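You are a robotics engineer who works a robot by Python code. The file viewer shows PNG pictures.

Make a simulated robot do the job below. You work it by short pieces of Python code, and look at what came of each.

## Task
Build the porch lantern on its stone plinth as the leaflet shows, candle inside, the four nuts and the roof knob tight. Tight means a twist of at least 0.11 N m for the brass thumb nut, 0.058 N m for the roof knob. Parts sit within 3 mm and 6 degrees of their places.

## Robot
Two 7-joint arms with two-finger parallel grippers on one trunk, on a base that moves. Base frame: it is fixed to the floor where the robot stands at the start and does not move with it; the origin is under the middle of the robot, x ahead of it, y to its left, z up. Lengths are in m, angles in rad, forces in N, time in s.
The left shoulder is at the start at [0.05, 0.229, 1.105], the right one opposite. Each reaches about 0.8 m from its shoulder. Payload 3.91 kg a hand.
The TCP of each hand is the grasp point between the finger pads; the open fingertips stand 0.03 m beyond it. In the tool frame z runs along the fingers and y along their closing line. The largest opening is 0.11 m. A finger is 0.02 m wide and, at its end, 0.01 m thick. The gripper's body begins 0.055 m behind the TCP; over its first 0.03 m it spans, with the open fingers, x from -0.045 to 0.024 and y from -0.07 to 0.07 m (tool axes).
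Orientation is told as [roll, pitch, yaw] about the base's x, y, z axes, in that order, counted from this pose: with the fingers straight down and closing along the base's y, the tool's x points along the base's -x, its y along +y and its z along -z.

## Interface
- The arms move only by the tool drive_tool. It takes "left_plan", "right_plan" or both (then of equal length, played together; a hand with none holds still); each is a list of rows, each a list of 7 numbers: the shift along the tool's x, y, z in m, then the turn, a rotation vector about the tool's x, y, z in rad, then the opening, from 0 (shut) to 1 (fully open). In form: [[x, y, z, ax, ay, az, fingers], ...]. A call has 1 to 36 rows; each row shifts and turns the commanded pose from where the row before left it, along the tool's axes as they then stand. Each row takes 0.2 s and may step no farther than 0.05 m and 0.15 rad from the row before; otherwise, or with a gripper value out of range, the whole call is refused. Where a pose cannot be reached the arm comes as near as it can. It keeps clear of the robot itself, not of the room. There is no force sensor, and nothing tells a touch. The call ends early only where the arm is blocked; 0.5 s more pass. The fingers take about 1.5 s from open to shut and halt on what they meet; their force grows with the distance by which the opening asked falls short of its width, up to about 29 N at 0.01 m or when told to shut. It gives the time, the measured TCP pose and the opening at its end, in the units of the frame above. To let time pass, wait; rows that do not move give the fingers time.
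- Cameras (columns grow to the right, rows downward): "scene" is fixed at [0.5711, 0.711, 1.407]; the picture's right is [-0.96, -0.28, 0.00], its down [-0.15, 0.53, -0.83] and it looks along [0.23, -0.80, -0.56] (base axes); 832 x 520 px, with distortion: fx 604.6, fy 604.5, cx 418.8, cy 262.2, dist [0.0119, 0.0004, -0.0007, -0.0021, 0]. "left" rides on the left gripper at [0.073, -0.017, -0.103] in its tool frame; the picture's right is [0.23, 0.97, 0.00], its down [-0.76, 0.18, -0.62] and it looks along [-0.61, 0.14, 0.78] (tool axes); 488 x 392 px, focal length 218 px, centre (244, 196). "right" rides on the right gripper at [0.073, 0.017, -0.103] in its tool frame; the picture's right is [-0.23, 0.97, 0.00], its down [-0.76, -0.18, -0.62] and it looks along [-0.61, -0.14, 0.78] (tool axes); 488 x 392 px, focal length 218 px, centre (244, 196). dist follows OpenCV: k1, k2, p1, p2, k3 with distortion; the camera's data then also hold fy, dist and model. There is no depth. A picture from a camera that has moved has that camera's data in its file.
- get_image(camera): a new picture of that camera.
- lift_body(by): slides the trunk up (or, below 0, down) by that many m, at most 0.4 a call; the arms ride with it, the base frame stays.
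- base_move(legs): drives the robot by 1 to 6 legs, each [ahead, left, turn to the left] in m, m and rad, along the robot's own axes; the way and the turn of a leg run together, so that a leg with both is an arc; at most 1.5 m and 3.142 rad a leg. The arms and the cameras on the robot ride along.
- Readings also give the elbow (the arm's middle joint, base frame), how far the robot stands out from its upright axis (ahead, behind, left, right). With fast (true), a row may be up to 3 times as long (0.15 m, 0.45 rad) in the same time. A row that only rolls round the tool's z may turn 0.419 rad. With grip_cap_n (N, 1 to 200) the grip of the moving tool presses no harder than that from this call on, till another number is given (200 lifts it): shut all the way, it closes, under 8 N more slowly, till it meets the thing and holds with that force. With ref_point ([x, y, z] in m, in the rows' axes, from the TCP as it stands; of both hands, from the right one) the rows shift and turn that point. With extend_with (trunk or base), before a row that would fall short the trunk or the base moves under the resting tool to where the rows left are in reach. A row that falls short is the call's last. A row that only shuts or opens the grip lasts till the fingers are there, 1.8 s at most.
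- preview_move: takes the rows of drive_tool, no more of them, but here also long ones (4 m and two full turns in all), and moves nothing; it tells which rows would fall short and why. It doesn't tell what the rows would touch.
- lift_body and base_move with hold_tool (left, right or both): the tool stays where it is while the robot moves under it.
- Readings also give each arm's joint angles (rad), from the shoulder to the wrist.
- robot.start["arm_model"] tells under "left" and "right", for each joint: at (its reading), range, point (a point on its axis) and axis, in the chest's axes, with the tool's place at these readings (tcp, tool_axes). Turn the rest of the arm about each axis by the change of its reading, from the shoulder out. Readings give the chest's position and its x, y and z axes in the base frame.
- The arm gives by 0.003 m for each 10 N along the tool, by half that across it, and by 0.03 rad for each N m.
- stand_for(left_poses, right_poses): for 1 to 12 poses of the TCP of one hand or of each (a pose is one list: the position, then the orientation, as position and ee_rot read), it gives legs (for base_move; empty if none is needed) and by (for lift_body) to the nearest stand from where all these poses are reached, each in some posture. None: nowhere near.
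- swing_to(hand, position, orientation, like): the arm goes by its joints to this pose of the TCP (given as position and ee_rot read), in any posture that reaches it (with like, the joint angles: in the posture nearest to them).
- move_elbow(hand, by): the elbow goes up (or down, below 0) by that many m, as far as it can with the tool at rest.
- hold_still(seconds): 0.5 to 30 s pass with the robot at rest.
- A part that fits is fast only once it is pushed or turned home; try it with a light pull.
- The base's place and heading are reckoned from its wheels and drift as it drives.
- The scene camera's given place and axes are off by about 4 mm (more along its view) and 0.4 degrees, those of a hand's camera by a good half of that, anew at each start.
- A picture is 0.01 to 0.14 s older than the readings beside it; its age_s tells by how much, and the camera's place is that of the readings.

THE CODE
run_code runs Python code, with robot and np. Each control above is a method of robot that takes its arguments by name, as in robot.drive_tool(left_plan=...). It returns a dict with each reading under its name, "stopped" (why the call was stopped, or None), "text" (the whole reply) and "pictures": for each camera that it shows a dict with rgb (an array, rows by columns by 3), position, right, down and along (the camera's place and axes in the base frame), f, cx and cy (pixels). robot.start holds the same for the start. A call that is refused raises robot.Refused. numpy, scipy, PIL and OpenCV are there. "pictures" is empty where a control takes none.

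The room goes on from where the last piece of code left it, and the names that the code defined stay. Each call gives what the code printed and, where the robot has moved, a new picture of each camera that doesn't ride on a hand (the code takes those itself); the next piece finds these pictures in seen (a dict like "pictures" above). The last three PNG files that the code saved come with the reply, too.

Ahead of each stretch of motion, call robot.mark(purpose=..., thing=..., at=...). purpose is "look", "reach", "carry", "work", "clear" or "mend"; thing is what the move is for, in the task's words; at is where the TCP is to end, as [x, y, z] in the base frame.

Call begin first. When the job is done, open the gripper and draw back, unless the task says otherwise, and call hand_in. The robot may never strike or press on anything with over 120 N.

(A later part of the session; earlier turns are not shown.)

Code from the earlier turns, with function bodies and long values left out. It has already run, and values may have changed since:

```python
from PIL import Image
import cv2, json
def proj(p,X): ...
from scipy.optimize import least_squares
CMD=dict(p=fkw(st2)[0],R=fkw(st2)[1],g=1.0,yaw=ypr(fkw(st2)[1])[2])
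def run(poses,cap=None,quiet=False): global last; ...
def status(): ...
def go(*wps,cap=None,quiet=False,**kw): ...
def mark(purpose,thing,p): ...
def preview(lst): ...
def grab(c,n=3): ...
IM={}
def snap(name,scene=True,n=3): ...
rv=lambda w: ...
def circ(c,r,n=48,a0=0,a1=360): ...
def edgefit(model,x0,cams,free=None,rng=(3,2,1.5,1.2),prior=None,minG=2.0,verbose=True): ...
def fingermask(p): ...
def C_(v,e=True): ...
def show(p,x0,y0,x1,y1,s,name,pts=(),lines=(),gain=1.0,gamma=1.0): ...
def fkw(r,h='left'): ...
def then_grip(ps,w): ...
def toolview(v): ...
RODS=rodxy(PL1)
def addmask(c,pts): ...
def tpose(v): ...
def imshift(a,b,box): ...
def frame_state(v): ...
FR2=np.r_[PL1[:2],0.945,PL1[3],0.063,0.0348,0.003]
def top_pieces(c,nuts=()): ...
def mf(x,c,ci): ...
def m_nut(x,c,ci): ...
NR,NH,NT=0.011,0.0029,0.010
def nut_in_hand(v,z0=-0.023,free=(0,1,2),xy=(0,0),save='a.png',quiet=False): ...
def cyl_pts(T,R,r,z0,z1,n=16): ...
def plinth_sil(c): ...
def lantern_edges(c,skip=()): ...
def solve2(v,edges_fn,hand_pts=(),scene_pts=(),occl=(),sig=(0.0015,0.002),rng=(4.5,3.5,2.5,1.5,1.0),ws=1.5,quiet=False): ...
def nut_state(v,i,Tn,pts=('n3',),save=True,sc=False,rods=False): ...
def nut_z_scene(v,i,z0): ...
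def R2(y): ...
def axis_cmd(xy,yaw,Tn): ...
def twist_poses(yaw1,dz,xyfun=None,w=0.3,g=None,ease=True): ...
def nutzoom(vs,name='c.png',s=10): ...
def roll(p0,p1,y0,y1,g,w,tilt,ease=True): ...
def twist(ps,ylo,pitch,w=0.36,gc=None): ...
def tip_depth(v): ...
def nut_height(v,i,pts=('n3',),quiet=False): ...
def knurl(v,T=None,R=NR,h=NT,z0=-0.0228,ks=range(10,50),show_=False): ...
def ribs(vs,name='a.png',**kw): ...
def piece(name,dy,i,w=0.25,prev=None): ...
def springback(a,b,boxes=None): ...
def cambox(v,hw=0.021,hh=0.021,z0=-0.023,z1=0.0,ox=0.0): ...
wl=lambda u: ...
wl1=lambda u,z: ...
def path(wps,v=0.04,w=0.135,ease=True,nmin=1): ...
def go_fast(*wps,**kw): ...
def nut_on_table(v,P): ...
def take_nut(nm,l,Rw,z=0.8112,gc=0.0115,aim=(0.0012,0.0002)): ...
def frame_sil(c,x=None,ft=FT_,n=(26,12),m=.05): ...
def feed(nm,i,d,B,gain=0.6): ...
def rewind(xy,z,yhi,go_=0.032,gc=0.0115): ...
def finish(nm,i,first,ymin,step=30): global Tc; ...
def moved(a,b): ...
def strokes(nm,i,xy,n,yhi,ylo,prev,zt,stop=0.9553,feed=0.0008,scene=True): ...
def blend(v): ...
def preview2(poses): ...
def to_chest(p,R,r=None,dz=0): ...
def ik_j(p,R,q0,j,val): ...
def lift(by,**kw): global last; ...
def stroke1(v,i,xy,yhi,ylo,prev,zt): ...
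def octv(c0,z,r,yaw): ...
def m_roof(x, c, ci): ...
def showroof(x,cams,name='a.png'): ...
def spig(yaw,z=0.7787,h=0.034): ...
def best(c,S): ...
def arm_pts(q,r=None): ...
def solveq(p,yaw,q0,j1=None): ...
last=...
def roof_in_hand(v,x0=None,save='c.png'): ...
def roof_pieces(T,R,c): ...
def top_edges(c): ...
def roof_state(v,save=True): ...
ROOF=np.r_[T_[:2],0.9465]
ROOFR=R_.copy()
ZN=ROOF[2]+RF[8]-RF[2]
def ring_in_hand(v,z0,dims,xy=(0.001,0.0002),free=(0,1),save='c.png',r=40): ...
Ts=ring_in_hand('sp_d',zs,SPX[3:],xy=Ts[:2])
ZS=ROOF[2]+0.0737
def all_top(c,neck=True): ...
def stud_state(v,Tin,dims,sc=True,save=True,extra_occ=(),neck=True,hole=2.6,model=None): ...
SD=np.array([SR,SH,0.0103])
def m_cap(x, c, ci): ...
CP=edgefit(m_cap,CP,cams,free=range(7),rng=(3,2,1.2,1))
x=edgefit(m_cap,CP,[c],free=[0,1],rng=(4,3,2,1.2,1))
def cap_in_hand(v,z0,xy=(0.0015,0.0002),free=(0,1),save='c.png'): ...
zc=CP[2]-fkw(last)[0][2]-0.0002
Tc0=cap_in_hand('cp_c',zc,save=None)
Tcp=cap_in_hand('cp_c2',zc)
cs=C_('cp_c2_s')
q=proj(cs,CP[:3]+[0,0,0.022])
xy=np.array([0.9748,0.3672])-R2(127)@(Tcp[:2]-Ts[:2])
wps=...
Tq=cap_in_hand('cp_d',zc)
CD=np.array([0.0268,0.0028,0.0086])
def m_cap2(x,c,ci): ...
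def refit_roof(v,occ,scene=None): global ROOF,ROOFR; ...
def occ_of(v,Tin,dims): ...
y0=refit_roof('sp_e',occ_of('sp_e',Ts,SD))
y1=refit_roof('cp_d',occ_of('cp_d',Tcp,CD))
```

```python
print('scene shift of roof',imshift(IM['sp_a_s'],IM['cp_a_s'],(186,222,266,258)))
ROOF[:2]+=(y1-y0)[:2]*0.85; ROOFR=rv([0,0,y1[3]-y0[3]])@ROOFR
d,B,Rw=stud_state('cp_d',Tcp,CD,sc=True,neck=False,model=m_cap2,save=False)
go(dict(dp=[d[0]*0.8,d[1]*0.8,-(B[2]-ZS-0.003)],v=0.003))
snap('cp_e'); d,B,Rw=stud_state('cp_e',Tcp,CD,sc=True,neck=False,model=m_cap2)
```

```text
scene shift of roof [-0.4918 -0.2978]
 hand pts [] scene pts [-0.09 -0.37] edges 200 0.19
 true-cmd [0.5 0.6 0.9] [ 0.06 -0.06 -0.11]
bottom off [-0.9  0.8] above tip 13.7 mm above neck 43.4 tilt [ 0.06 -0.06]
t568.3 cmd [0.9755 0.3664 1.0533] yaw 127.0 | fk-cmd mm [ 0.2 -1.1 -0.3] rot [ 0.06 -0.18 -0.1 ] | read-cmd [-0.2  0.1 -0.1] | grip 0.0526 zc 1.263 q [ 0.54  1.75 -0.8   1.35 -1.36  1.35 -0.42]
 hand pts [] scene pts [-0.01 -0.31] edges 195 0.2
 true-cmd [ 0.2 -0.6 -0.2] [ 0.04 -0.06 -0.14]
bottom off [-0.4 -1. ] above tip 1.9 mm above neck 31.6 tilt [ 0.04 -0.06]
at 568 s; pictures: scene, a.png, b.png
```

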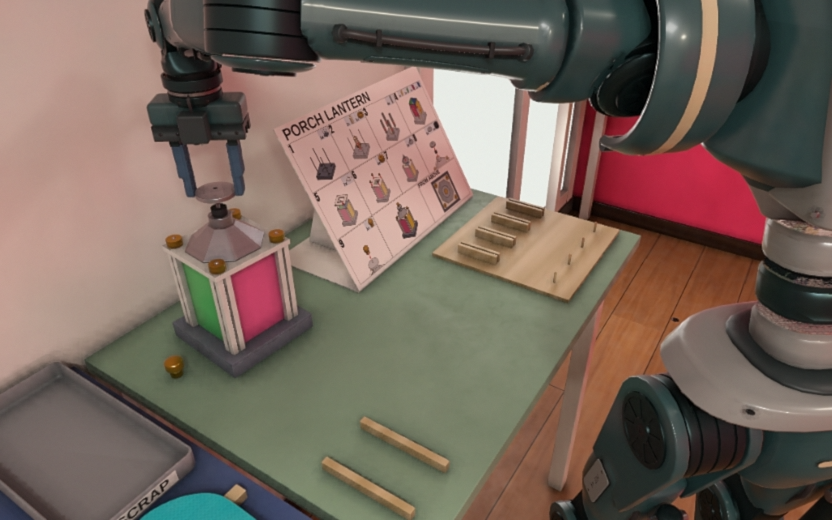

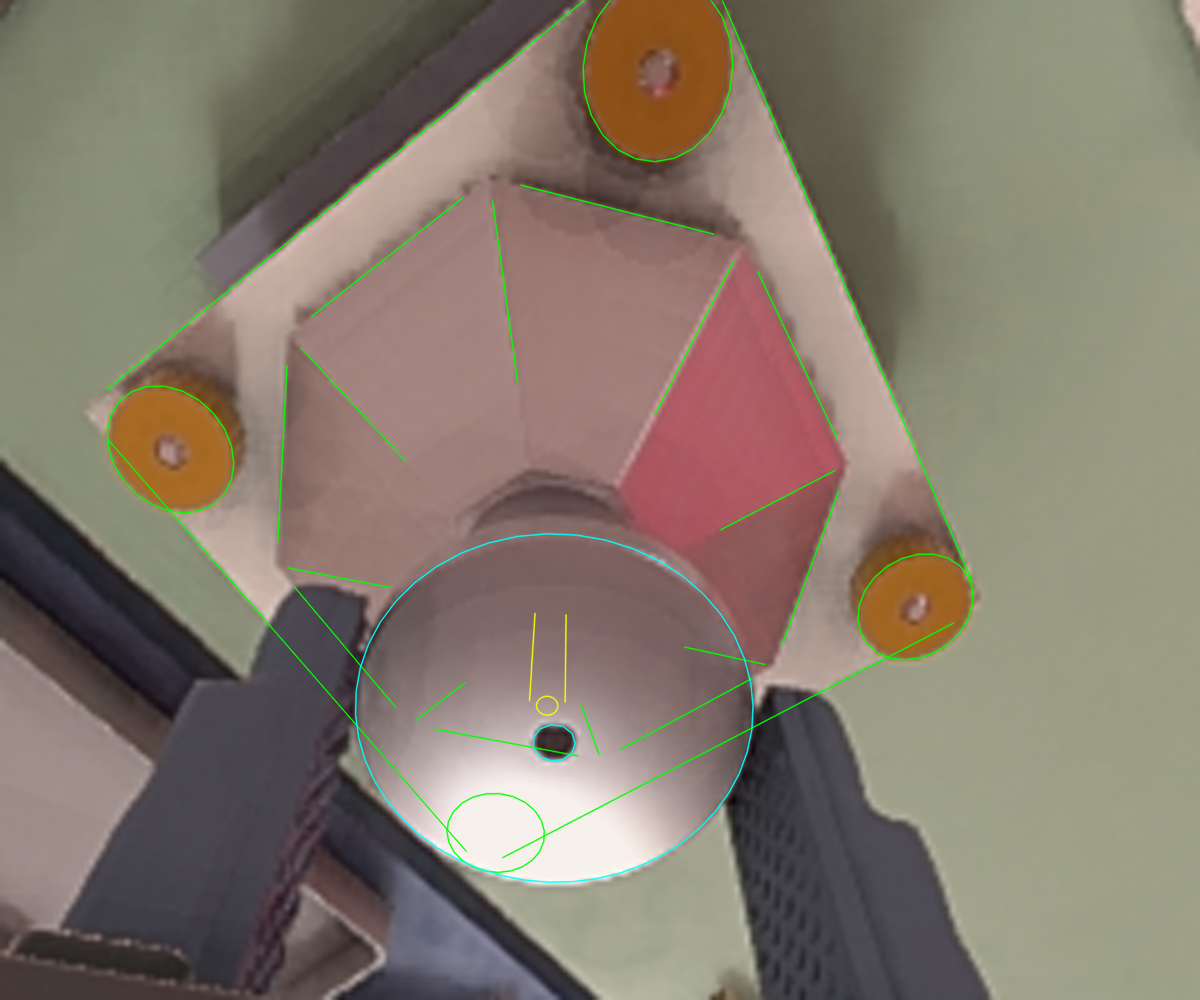

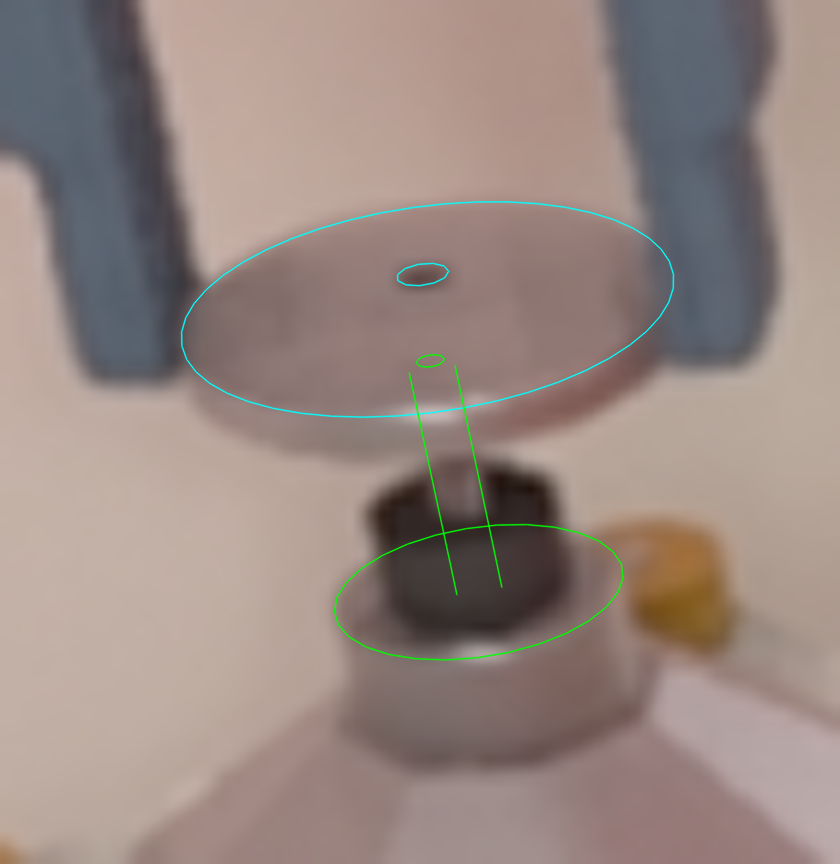

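```python
go(dict(dp=[d[0]*0.8,d[1]*0.8,-0.0006],v=0.001),dict(dp=[0,0,-0.0052],v=0.0012))
snap('cp_f'); Tq=cap_in_hand('cp_f',zc,save=None); print((Tq-Tcp)*1000, imshift(IM['cp_e'],IM['cp_f'],(228,155,256,182)))
d,B,Rw=stud_state('cp_f',Tcp,CD,sc=True,neck=False,model=m_cap2)
```

```text
t569.9 cmd [0.9758 0.3672 1.0475] yaw 127.0 | fk-cmd mm [ 0.  -0.5 -0.1] rot [ 0.04 -0.16 -0.11] | read-cmd [0.9 0.5 1. ] | grip 0.0526 zc 1.263 q [ 0.53  1.74 -0.82  1.35 -1.36  1.34 -0.42]
fit [ 0.0021 -0.0001 -0.0224  0.0266  0.0028  0.004   0.004 ] n,med [(42, 0.32)]
[ 0.488  -0.0678  0.    ] [ 0.0142 -0.0814]
 hand pts [] scene pts [ 0.   -0.32] edges 191 0.21
 true-cmd [ 0.   0.2 -0.1] [ 0.04 -0.05 -0.11]
bottom off [-0.3  0.6] above tip -3.8 mm above neck 25.9 tilt [ 0.04 -0.05]
at 570 s; pictures: scene, a.png, b.png
```

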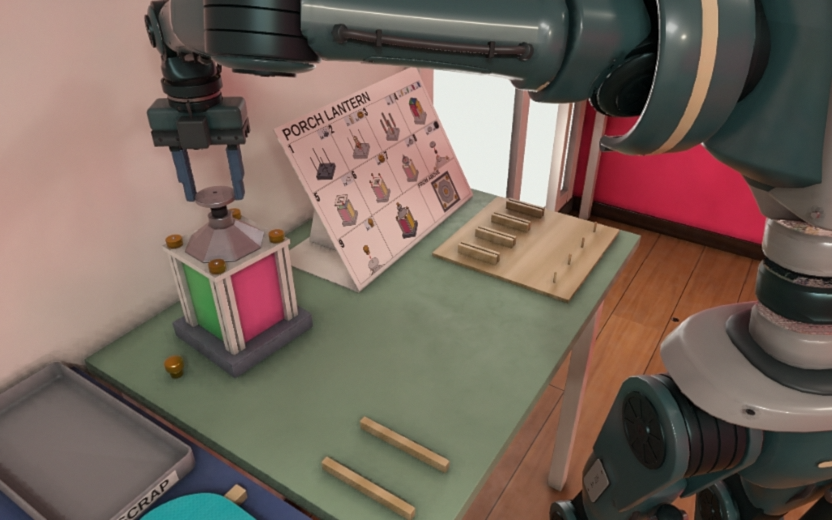

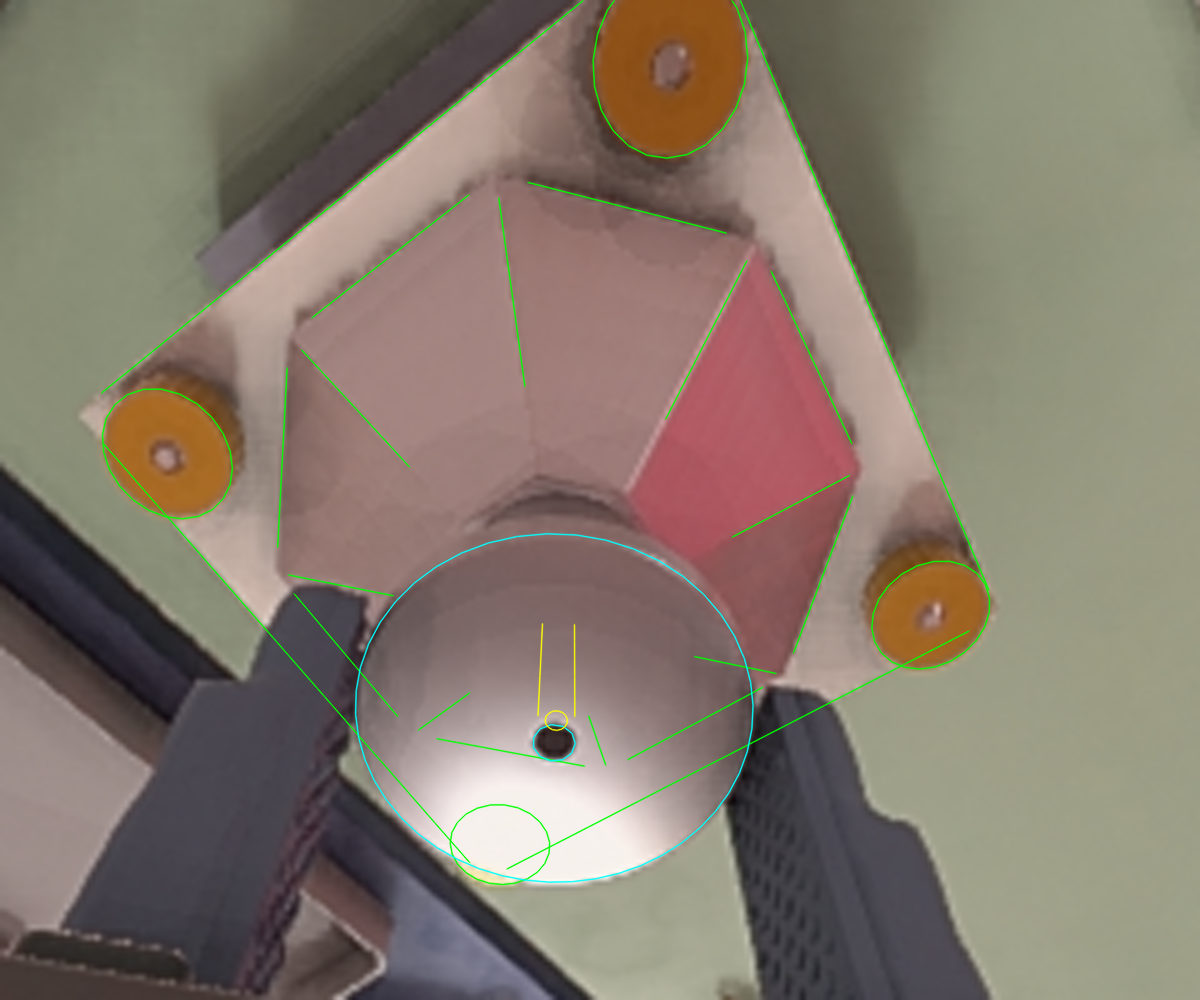

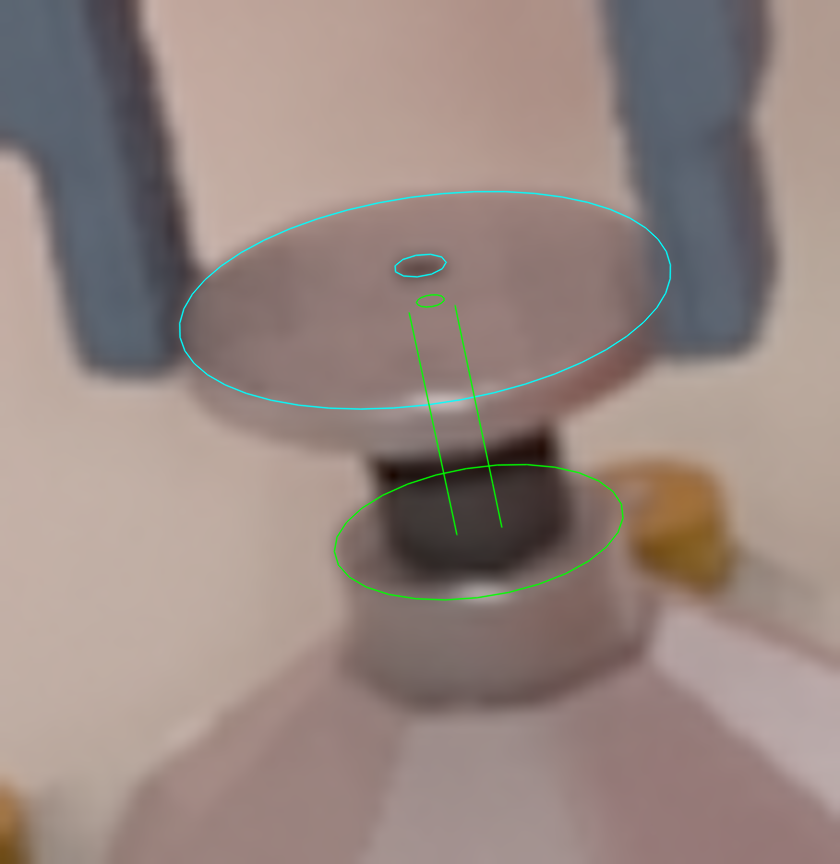

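```python
go(dict(dp=[0.0001,-0.0003,-(B[2]-ZN-0.0102-0.003)],v=0.003),dict(dp=[0,0,-0.0035],v=0.0013))
snap('cp_g'); print(imshift(IM['cp_f'],IM['cp_g'],(215,135,270,158)))
d,B,Rw=stud_state('cp_g',Tcp,CD,sc=False,neck=False,model=m_cap2)
# the knob's shape
cs=C_('cp_g_s'); cs['rgb']=grab('scene',10)['rgb']
show(cs,154,346,194,386,22,'c.png',gamma=0.8)
```

```text
t571.6 cmd [0.9759 0.3669 1.0313] yaw 127.0 | fk-cmd mm [ 0.5 -0.6  2.3] rot [-0.06 -0.24 -0.04] | read-cmd [ 1.6 -0.7  3.5] | grip 0.0526 zc 1.263 q [ 0.52  1.73 -0.83  1.34 -1.36  1.3  -0.42]
[-1.1578 -0.6886]
 hand pts [] scene pts [] edges 204 0.23
 true-cmd [0.3 0.  2.2] [-0.04 -0.14 -0.11]
bottom off [0.2 0. ] above tip -17.7 mm above neck 12.0 tilt [-0.04 -0.14]
at 572 s; pictures: scene, a.png, b.png, c.png
```

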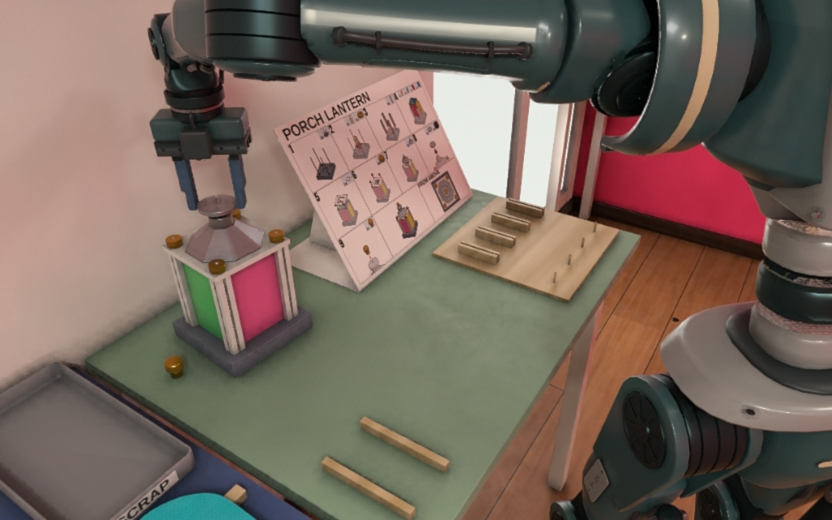

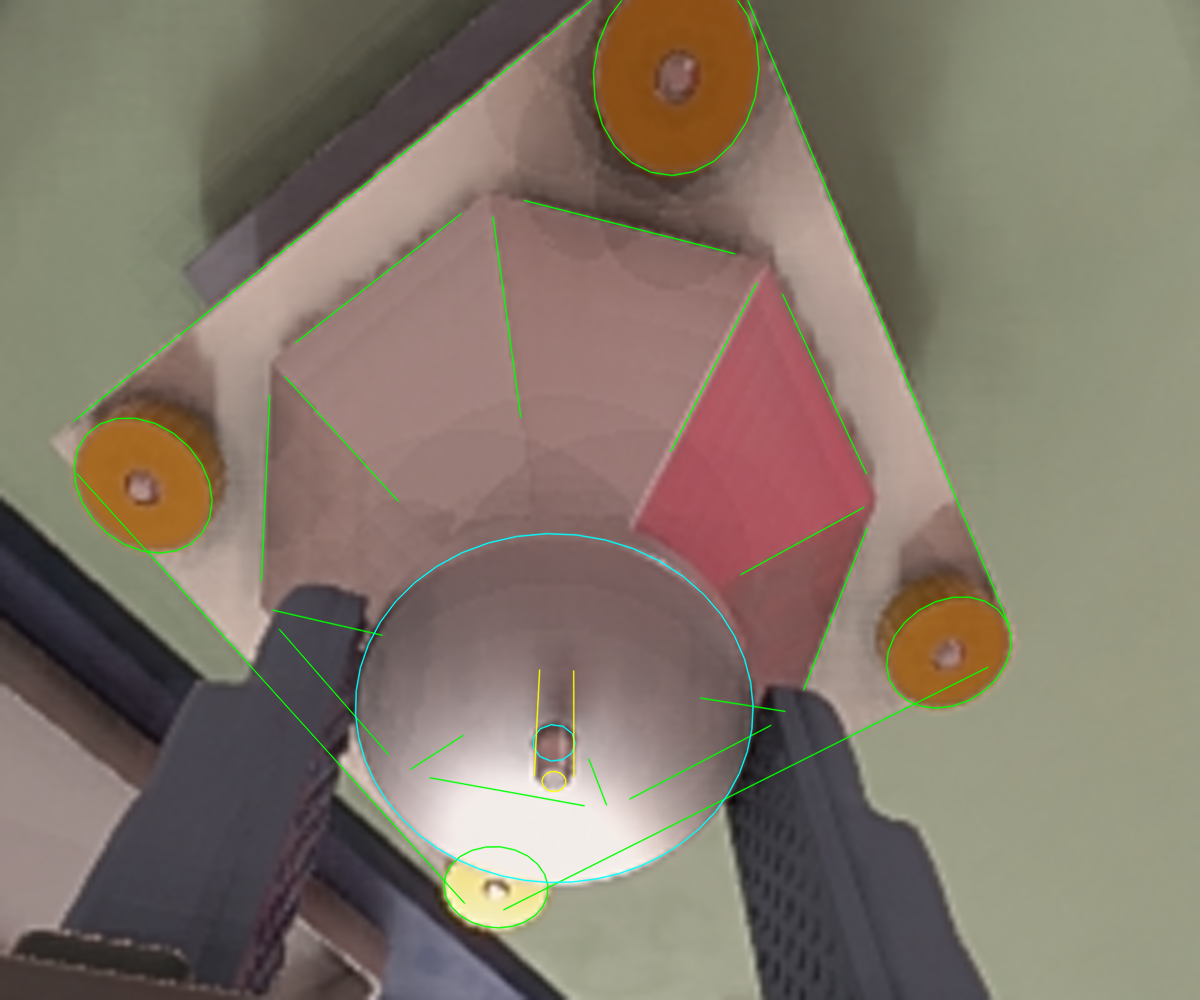

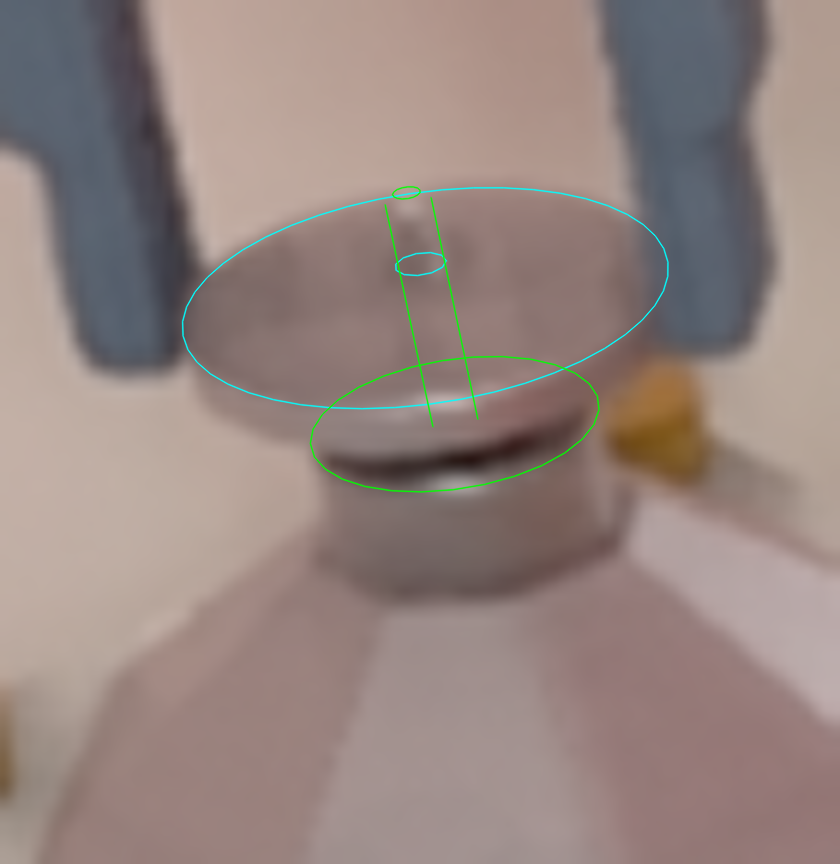

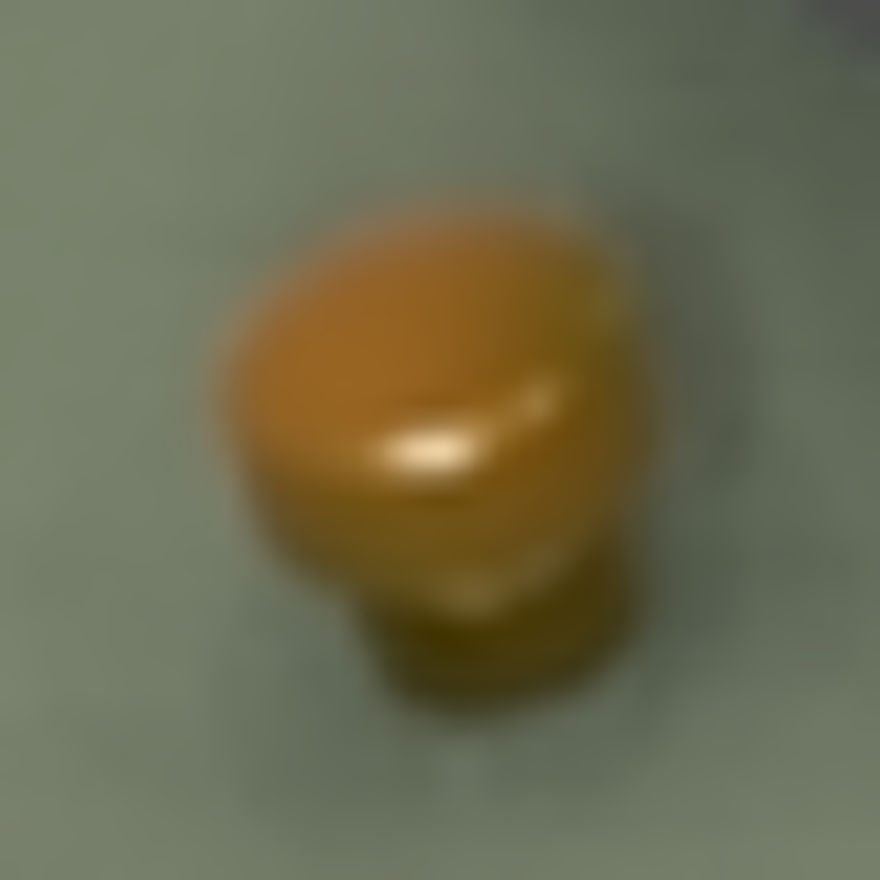

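```python
print(CMD)
status()
```

```text
{'p': array([0.9759, 0.3669, 1.0313]), 'R': array([[ 0.6018, -0.7986,  0.    ],
       [-0.7986, -0.6018,  0.    ],
       [ 0.    ,  0.    , -1.    ]]), 'g': 0.40909090909090906, 'yaw': np.float64(127.00000000000001)}
t571.6 cmd [0.9759 0.3669 1.0313] yaw 127.0 | fk-cmd mm [ 0.5 -0.6  2.3] rot [-0.06 -0.24 -0.04] | read-cmd [ 1.6 -0.7  3.5] | grip 0.0526 zc 1.263 q [ 0.52  1.73 -0.83  1.34 -1.36  1.3  -0.42]
at 572 s; pictures: none, as the robot has not moved
```

```python
K0=np.array([0.99,0.49,0.79])
tiles=[]
for v in ['cp_g_s','n2_d','n2_g','n2_j','n2_q','cp_a','cp_b','sp_a']:
    c=C_(v); q=proj(c,K0); print(v,np.round(q,1),np.round(c['position'],3))
cs=C_('cp_g_s')
Image.fromarray(np.clip(IM['cp_g_s']['rgb'],0,255).astype(np.uint8)).save('a.png')
q=proj(cs,K0); show(cs,q[0]-25,q[1]-25,q[0]+25,q[1]+25,16,'b.png',gamma=0.7)
for v in ['n2_d','n2_g','n2_j','n2_q']:
    c=C_(v); q=proj(c,K0)
    tiles.append(show(c,int(q[0])-20,int(q[1])-20,int(q[0])+20,int(q[1])+20,12,None,gamma=0.7))
print([t.shape for t in tiles])
try: Image.fromarray(np.vstack([np.hstack(tiles[:2]),np.hstack(tiles[2:])])).save('c.png')
except Exception as e: print(e)
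```

```text
cp_g_s [172.9 368.4] [0.349 0.843 1.401]
n2_d [307.8  90.6] [0.876 0.473 1.113]
n2_g [312.8  94.7] [0.877 0.473 1.087]
n2_j [287.5 143.3] [0.859 0.419 1.082]
n2_q [266.8 157.8] [0.863 0.394 1.08 ]
cp_a [-19.8 298.5] [0.847 0.031 0.941]
cp_b [-41.9 321. ] [0.846 0.031 0.911]
sp_a [-327.7  -23.5] [0.714 0.391 0.947]
[(480, 480, 3), (480, 480, 3), (480, 480, 3), (480, 480, 3)]
at 572 s; pictures: a.png, b.png, c.png
```

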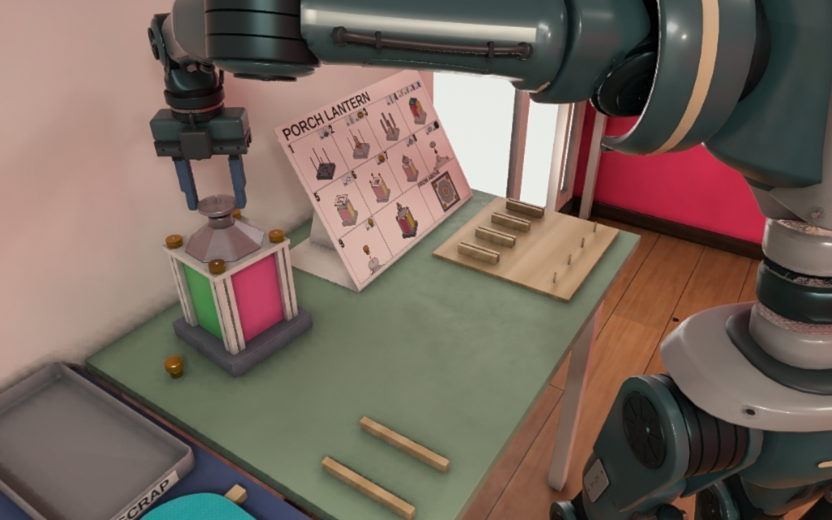

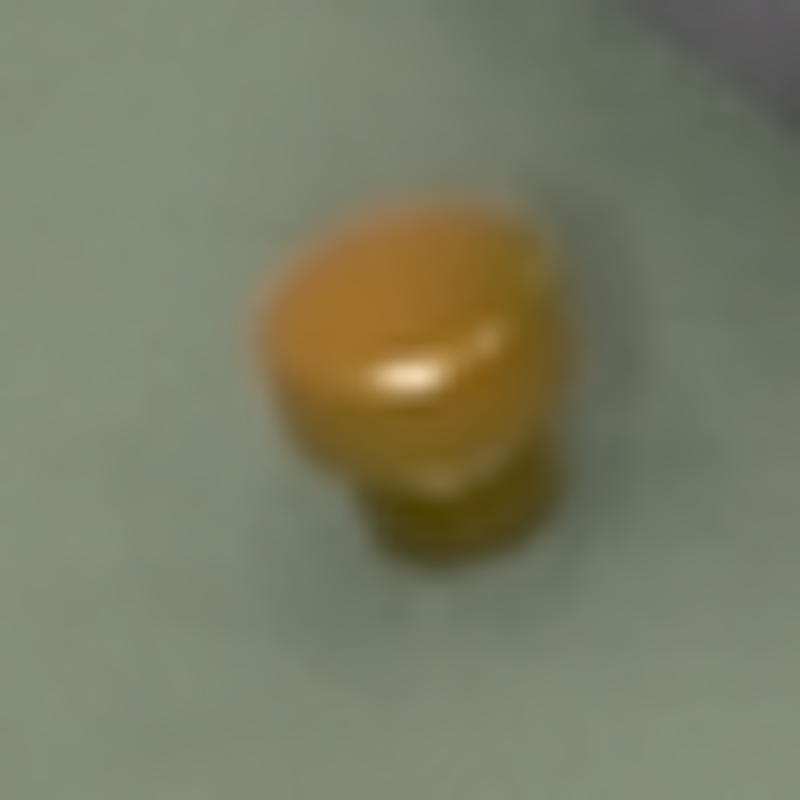

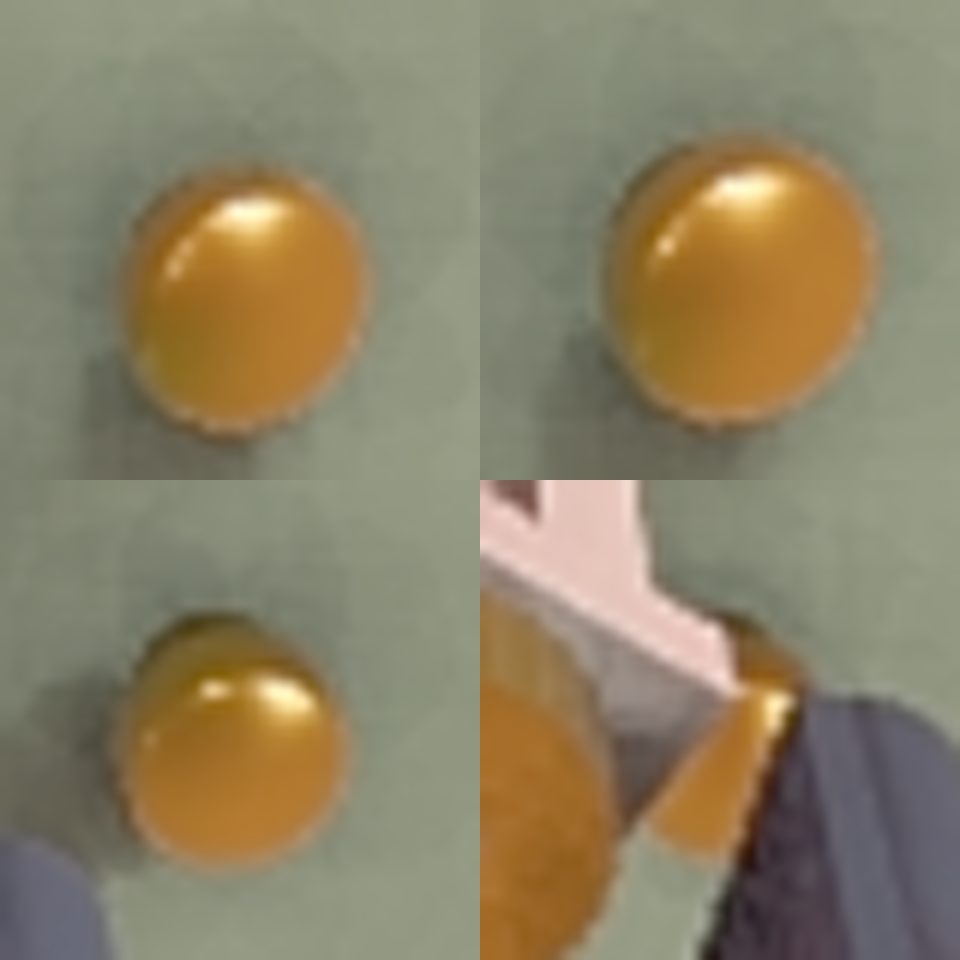

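```python
def knob_sil(x,c,ci,R=np.eye(3),n=40,stem=True):
    # x: bottom centre xyz, Rhead, zh0, zh1, ztop, Rtop, Rstem
    B=np.array(x[:3]); Rh,z0,z1,zt,Rt,Rs=x[3:9]
    prof=[(Rs,z0-0.002),(Rh,z0),(Rh,z1),(Rt,zt-0.0005),(Rt*0.5,zt)]
    d=B+R@[0,0,z1]-c['position']; d/=np.linalg.norm(d); e1=R[:,2]-d*(R[:,2]@d); e1/=np.linalg.norm(e1); e2=np.cross(d,e1)
    def sup(prof,th):
        out=[]
        for t in th:
            w=R.T@(e1*np.cos(t)+e2*np.sin(t)); h=np.hypot(w[0],w[1])
            k=int(np.argmax([r*h+z*w[2] for r,z in prof])); r,z=prof[k]
            out.append(B+R@[r*w[0]/h,r*w[1]/h,z])
        return np.array(out)
    H=sup(prof,np.linspace(-np.pi,np.pi,n,endpoint=False))
    S=sup([(Rs,0)],np.pi+np.linspace(-1.3,1.3,12))
    return H,S
def m_knob(x,c,ci):
    H,S=knob_sil(x,c,ci)
    el=np.degrees(np.arcsin(abs((np.array(x[:3])-c['position'])[2])/np.linalg.norm(np.array(x[:3])-c['position'])))
    if el<55: return [H[5:-4],S]
    return [H]
x0=np.array([0.99,0.49,0.7785,0.0125,0.013,0.022,0.026,0.009,0.0075])
cams=[C_('cp_g_s'),C_('n2_d'),C_('n2_g'),C_('n2_j')]
x=edgefit(m_knob,x0,cams,free=[0,1],rng=(4,3,2))
x=edgefit(m_knob,x,cams,free=[0,1,3,4,5,6,7,8],rng=(2,1.5,1.2,1),prior=lambda z:(z[3:]-x0[3:])/0.002)
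tiles=[]
for c in cams:
    q=proj(c,x[:3]+[0,0,0.015]); tiles.append(show(c,int(q[0])-20,int(q[1])-20,int(q[0])+20,int(q[1])+20,12,None,gamma=0.7,lines=m_knob(x,c,0)))
Image.fromarray(np.vstack([np.hstack(tiles[:2]),np.hstack(tiles[2:])])).save('c.png')
KN=x.copy()
```

```text
Traceback (most recent call last):
  File "code181", line 23, in <module>
    x=edgefit(m_knob,x0,cams,free=[0,1],rng=(4,3,2))
  File "code16", line 37, in edgefit
    s_=least_squares(res,x[free],x_scale=1e-3,loss='cauchy',f_scale=0.35); x[free]=s_.x
  File "code16", line 33, in res
    r=[(((proj(cams[ci],M[ci][k])-e)*n).sum(1))[ok] for ci,k,ok,e,n in data]
          ~~~~~~~~~~~~~~~~~~~~~~~^~
ValueError: operands could not be broadcast together with shapes (31,2) (40,2)
at 572 s; pictures: none, as the robot has not moved
```

```python
def m_knob(x,c,ci):
    H,S=knob_sil(x,c,ci)
    if c.get('stem'): return [np.roll(H,0,0)[5:-4],S]
    return [H]
for c in cams: 
    d=x0[:3]-c['position']; print(np.degrees(np.arcsin(abs(d[2])/np.linalg.norm(d))))
cams[0]['stem']=True
x=edgefit(m_knob,x0,cams,free=[0,1],rng=(4,3,2))
x=edgefit(m_knob,x,cams,free=[0,1,3,4,5,6,7,8],rng=(2,1.5,1.2,1),prior=lambda z:(z[3:]-x0[3:])/0.002)
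tiles=[]
for c in cams:
    q=proj(c,x[:3]+[0,0,0.015]); tiles.append(show(c,int(q[0])-20,int(q[1])-20,int(q[0])+20,int(q[1])+20,12,None,gamma=0.7,lines=m_knob(x,c,0)))
Image.fromarray(np.vstack([np.hstack(tiles[:2]),np.hstack(tiles[2:])])).save('c.png')
KN=x.copy()
```

```text
40.36903974883251
71.02735283379654
69.6371226202131
63.84846118522549
fit [0.9902 0.4857 0.7785 0.0125 0.013  0.022  0.026  0.009  0.0075] n,med [(39, 0.74), (33, 0.42), (35, 1.27), (35, 0.33)]
fit [0.9902 0.4857 0.7785 0.0125 0.013  0.022  0.026  0.009  0.0075] n,med [(28, 0.45), (40, 0.37), (20, 0.37), (35, 0.24)]
at 572 s; pictures: c.png
```

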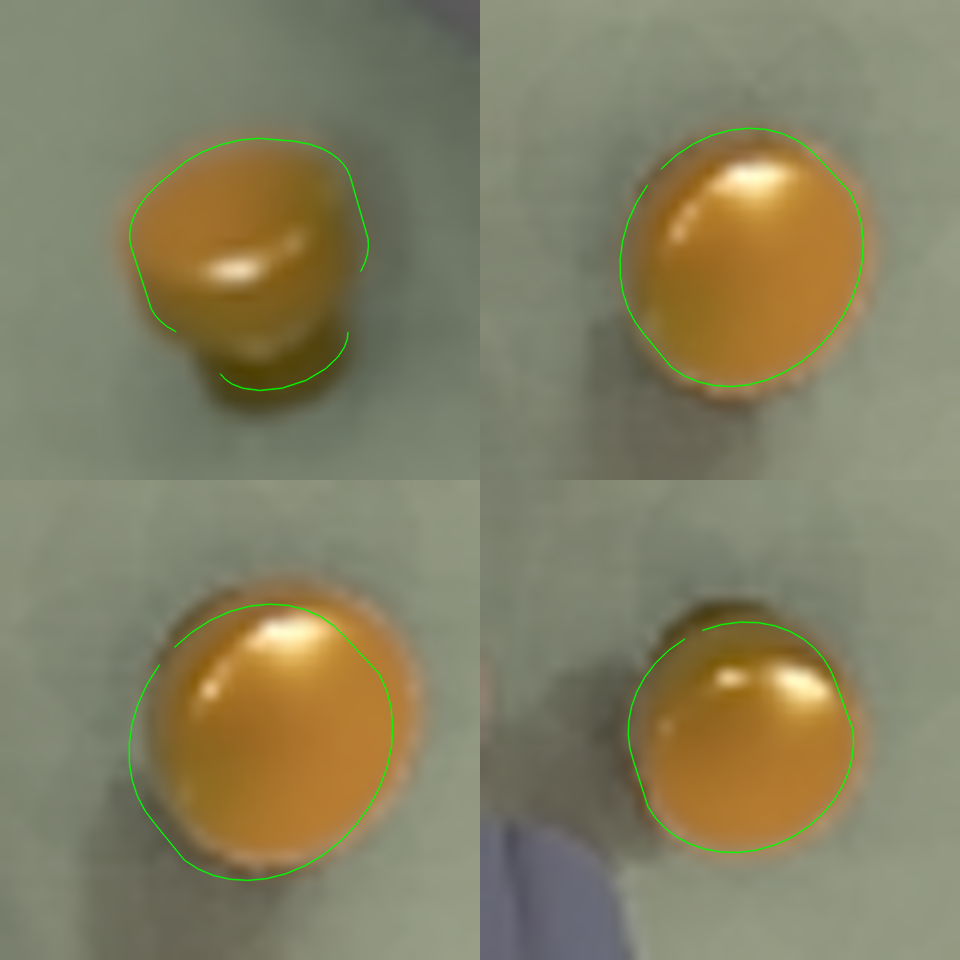

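```python
def brass_contour(c,q,r=22,s=8,th=None):
    x0_,y0_=int(q[0])-r,int(q[1])-r
    a=cv2.resize(c['rgb'][y0_:y0_+2*r,x0_:x0_+2*r].astype(np.float32),None,fx=s,fy=s,interpolation=cv2.INTER_CUBIC)
    f=(a[...,0]-a[...,2])/(a[...,0]+a[...,2]+1)
    bg=np.median(np.r_[f[0],f[-1],f[:,0],f[:,-1]]); fg=np.percentile(f[r*s-4*s:r*s+4*s,r*s-4*s:r*s+4*s],60)
    # linear mix measure
    g=a[...,0]-a[...,2]; gb=np.median(np.r_[g[0],g[-1],g[:,0],g[:,-1]])
    m=(f>bg+0.35*(fg-bg)).astype(np.uint8)
    cs_,_=cv2.findContours(m,cv2.RETR_EXTERNAL,cv2.CHAIN_APPROX_NONE)
    k=max(cs_,key=cv2.contourArea)[:,0].astype(float)
    return (k+0.5)/s-0.5+[x0_,y0_]
def kprof(x):
    Rh,z0,z1,zt,Rt,Rs=x[3:9]
    return [(Rs,0),(Rs,z0-0.002),(Rh,z0),(Rh,z1),(Rt,zt-0.0005),(Rt*0.5,zt)]
def kpts(x,R=np.eye(3)): return np.vstack([circ([0,0,z],r,72) for r,z in kprof(x)])@R.T+np.array(x[:3])
TH=np.linspace(0,2*np.pi,36,endpoint=False); DD=np.c_[np.cos(TH),np.sin(TH)]
vs=['cp_g_s','sp_a_s','n2_d','n2_g','n2_j']; cams=[C_(v) for v in vs]
CT=[brass_contour(c,proj(c,KN[:3]+[0,0,0.015]),r=17) for c in cams]
def f(y):
    x=np.r_[y[:2],0.7785,y[2:8]]; r=[]
    for i,(c,k) in enumerate(zip(cams,CT)):
        q=proj(c,kpts(x))+y[8+2*i:10+2*i]*1000
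        r.append((q@DD.T).max(0)-(k@DD.T).max(0))
    r.append(y[8:]*1000*1.0); r.append((y[2:8]-x0[3:])/0.004*0.3)
    return np.concatenate(r)
s=least_squares(f,np.r_[KN[:2],KN[3:],np.zeros(10)],x_scale=1e-3,diff_step=None)
y=s.x; KN=np.r_[y[:2],0.7785,y[2:8]]; print(np.round(KN,4),np.round(y[8:]*1000,2),np.sqrt(np.mean(s.fun**2)))
tiles=[]
for i in [0,2,3,4]:
    c=cams[i]; q=proj(c,KN[:3]+[0,0,0.015]); tiles.append(show(c,int(q[0])-20,int(q[1])-20,int(q[0])+20,int(q[1])+20,12,None,gamma=0.7,lines=[circ(KN[:3]+[0,0,z],r) for r,z in kprof(KN)]))
Image.fromarray(np.vstack([np.hstack(tiles[:2]),np.hstack(tiles[2:])])).save('c.png')
```

```text
[0.9897 0.4868 0.7785 0.0132 0.0183 0.0229 0.0262 0.0109 0.0088] [-0.03  0.4  -0.03  0.39 -0.48  1.11  0.75 -0.69 -0.62 -0.13] 0.26320915355571495
at 572 s; pictures: c.png
```

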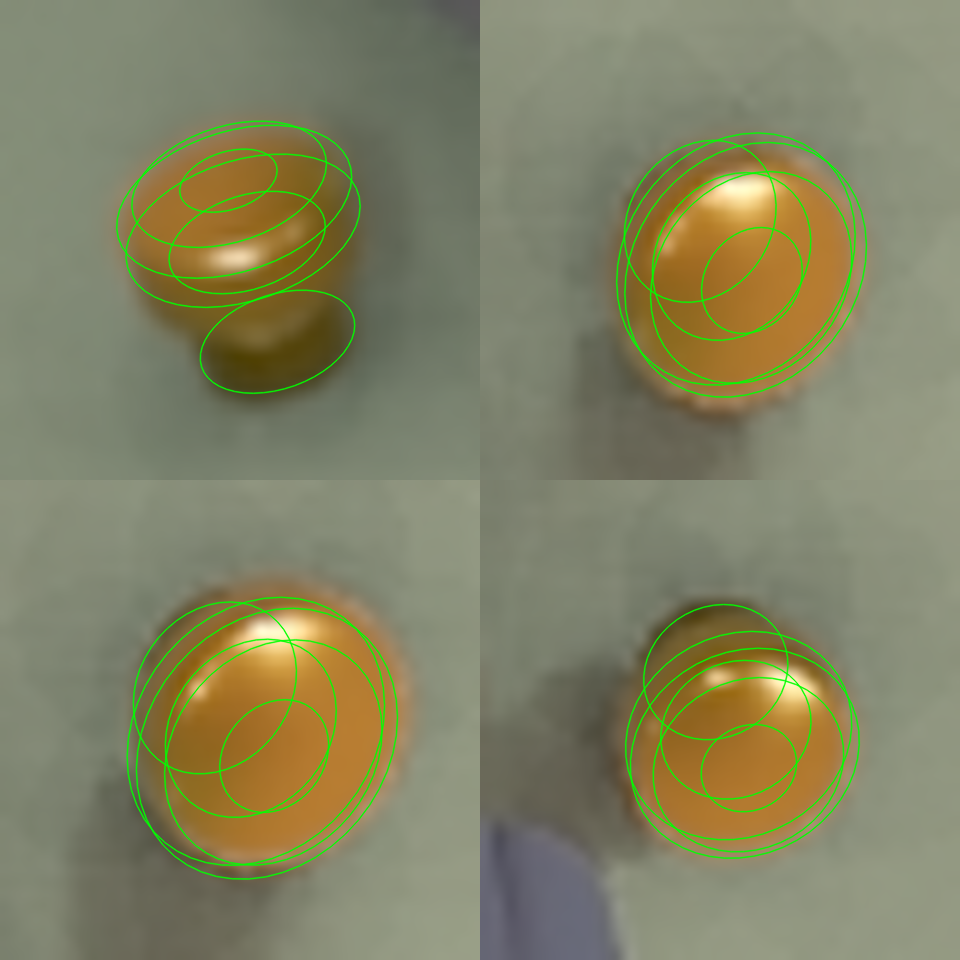

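```python
for v in IM:
    if v+'_s' in IM and 'cmd' in IM[v]:
        y=IM[v]['cmd']['yaw']; p=IM[v]['cmd']['p']; cs=C_(v+'_s'); a=np.degrees(np.arctan2(*(cs['position']-p)[1::-1]))
        d=(y-a)%180
        if abs(d-90)<14: print(v,round(y),np.round(p,3),round(d))
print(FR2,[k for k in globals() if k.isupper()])
preview([(0.9759,0.3669,1.065,127),(0.985,0.44,1.07,200),(0.9897,0.49,1.0,262),(0.9897,0.4868,0.9,262.75),(0.9897,0.4868,0.815,262.75)])
```

```text
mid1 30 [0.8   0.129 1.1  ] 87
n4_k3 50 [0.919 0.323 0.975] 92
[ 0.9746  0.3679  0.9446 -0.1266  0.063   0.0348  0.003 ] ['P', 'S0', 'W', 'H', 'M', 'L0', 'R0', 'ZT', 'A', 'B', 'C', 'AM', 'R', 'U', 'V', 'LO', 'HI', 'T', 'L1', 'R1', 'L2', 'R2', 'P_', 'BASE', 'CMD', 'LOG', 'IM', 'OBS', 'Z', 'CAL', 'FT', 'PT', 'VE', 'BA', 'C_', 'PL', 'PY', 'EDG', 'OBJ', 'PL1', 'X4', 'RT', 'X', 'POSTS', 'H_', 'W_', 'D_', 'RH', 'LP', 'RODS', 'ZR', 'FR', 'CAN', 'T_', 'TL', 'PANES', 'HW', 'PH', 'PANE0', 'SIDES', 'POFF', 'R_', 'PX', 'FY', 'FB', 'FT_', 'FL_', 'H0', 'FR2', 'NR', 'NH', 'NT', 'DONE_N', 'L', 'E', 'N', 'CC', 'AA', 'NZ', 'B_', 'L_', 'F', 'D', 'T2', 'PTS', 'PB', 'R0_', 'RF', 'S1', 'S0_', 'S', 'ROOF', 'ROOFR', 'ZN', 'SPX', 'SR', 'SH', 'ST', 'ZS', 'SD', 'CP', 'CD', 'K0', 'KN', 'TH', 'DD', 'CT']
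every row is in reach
at 572 s; pictures: scene
```

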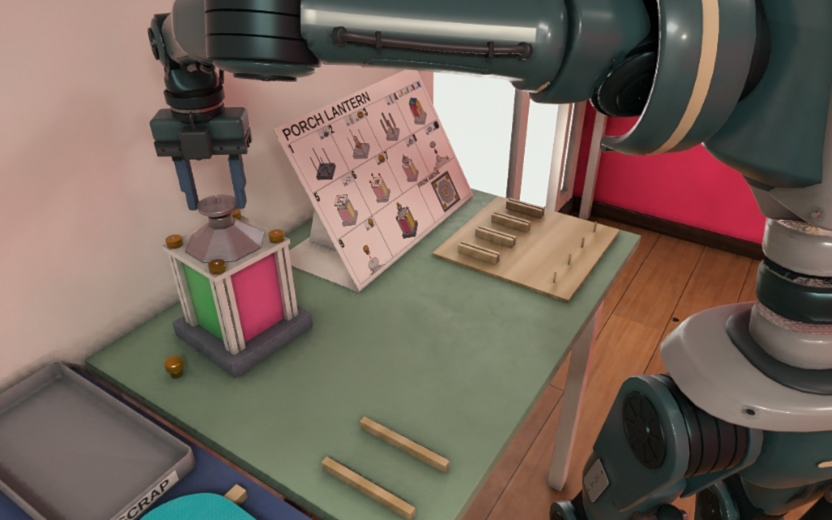

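```python
v='n4_k3'; cs=C_(v+'_s'); p=IM[v]; tp,tR=p['tp'],p['tR']
def T2W(P): return np.array(P)@tR.T+tp
lines=[]
for xx,col in[(-0.045,0),(-0.057,1)]:
    lines.append((T2W([[xx,0,z] for z in np.linspace(-0.055,-0.25,20)]),col))
for z in(-0.055,-0.085,-0.125,-0.16,-0.2):
    lines.append((T2W([[x_,0,z] for x_ in np.linspace(-0.06,0.0,5)]),2))
q=proj(cs,tp); print(q)
show(cs,q[0]-110,q[1]-210,q[0]+90,q[1]+40,4,'a.png',lines=lines,gamma=0.55)
show(cs,q[0]-110,q[1]-210,q[0]+90,q[1]+40,4,'b.png',gamma=0.55)
q0=np.array(last['left_joint angles'])
for P_,y in [((0.985,0.44,1.07),200),((0.9897,0.49,1.0),262.75),((0.9897,0.4868,0.9),262.75),((0.9897,0.4868,0.815),262.75)]:
    q0,e=solveq(P_,y,q0); a=arm_pts(q0); print(np.round(q0,2),np.round(e,4),'elbow',np.round(a[2],3),'wrist',np.round(a[3],3),'cam',np.round(a[4],3))
```

```text
[273.1596 218.6438]
[ 0.47  1.84 -0.88  1.19 -1.19  1.31  0.61] 0.0 elbow [0.698 0.496 1.329] wrist [0.985 0.44  1.26 ] cam [1.059 0.485 1.182]
[ 0.37  1.75 -1.02  1.01 -1.04  1.15  1.5 ] 0.0 elbow [0.711 0.488 1.304] wrist [0.99 0.49 1.19] cam [0.984 0.576 1.112]
[ 0.33  1.53 -1.05  0.83 -1.06  1.03  1.45] 0.0 elbow [0.728 0.471 1.237] wrist [0.99  0.487 1.09 ] cam [0.984 0.573 1.012]
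[ 0.41  1.21 -1.07  0.41 -1.11  1.03  1.27] 0.0 elbow [0.735 0.425 1.152] wrist [0.99  0.487 1.005] cam [0.984 0.573 0.927]
at 572 s; pictures: a.png, b.png
```

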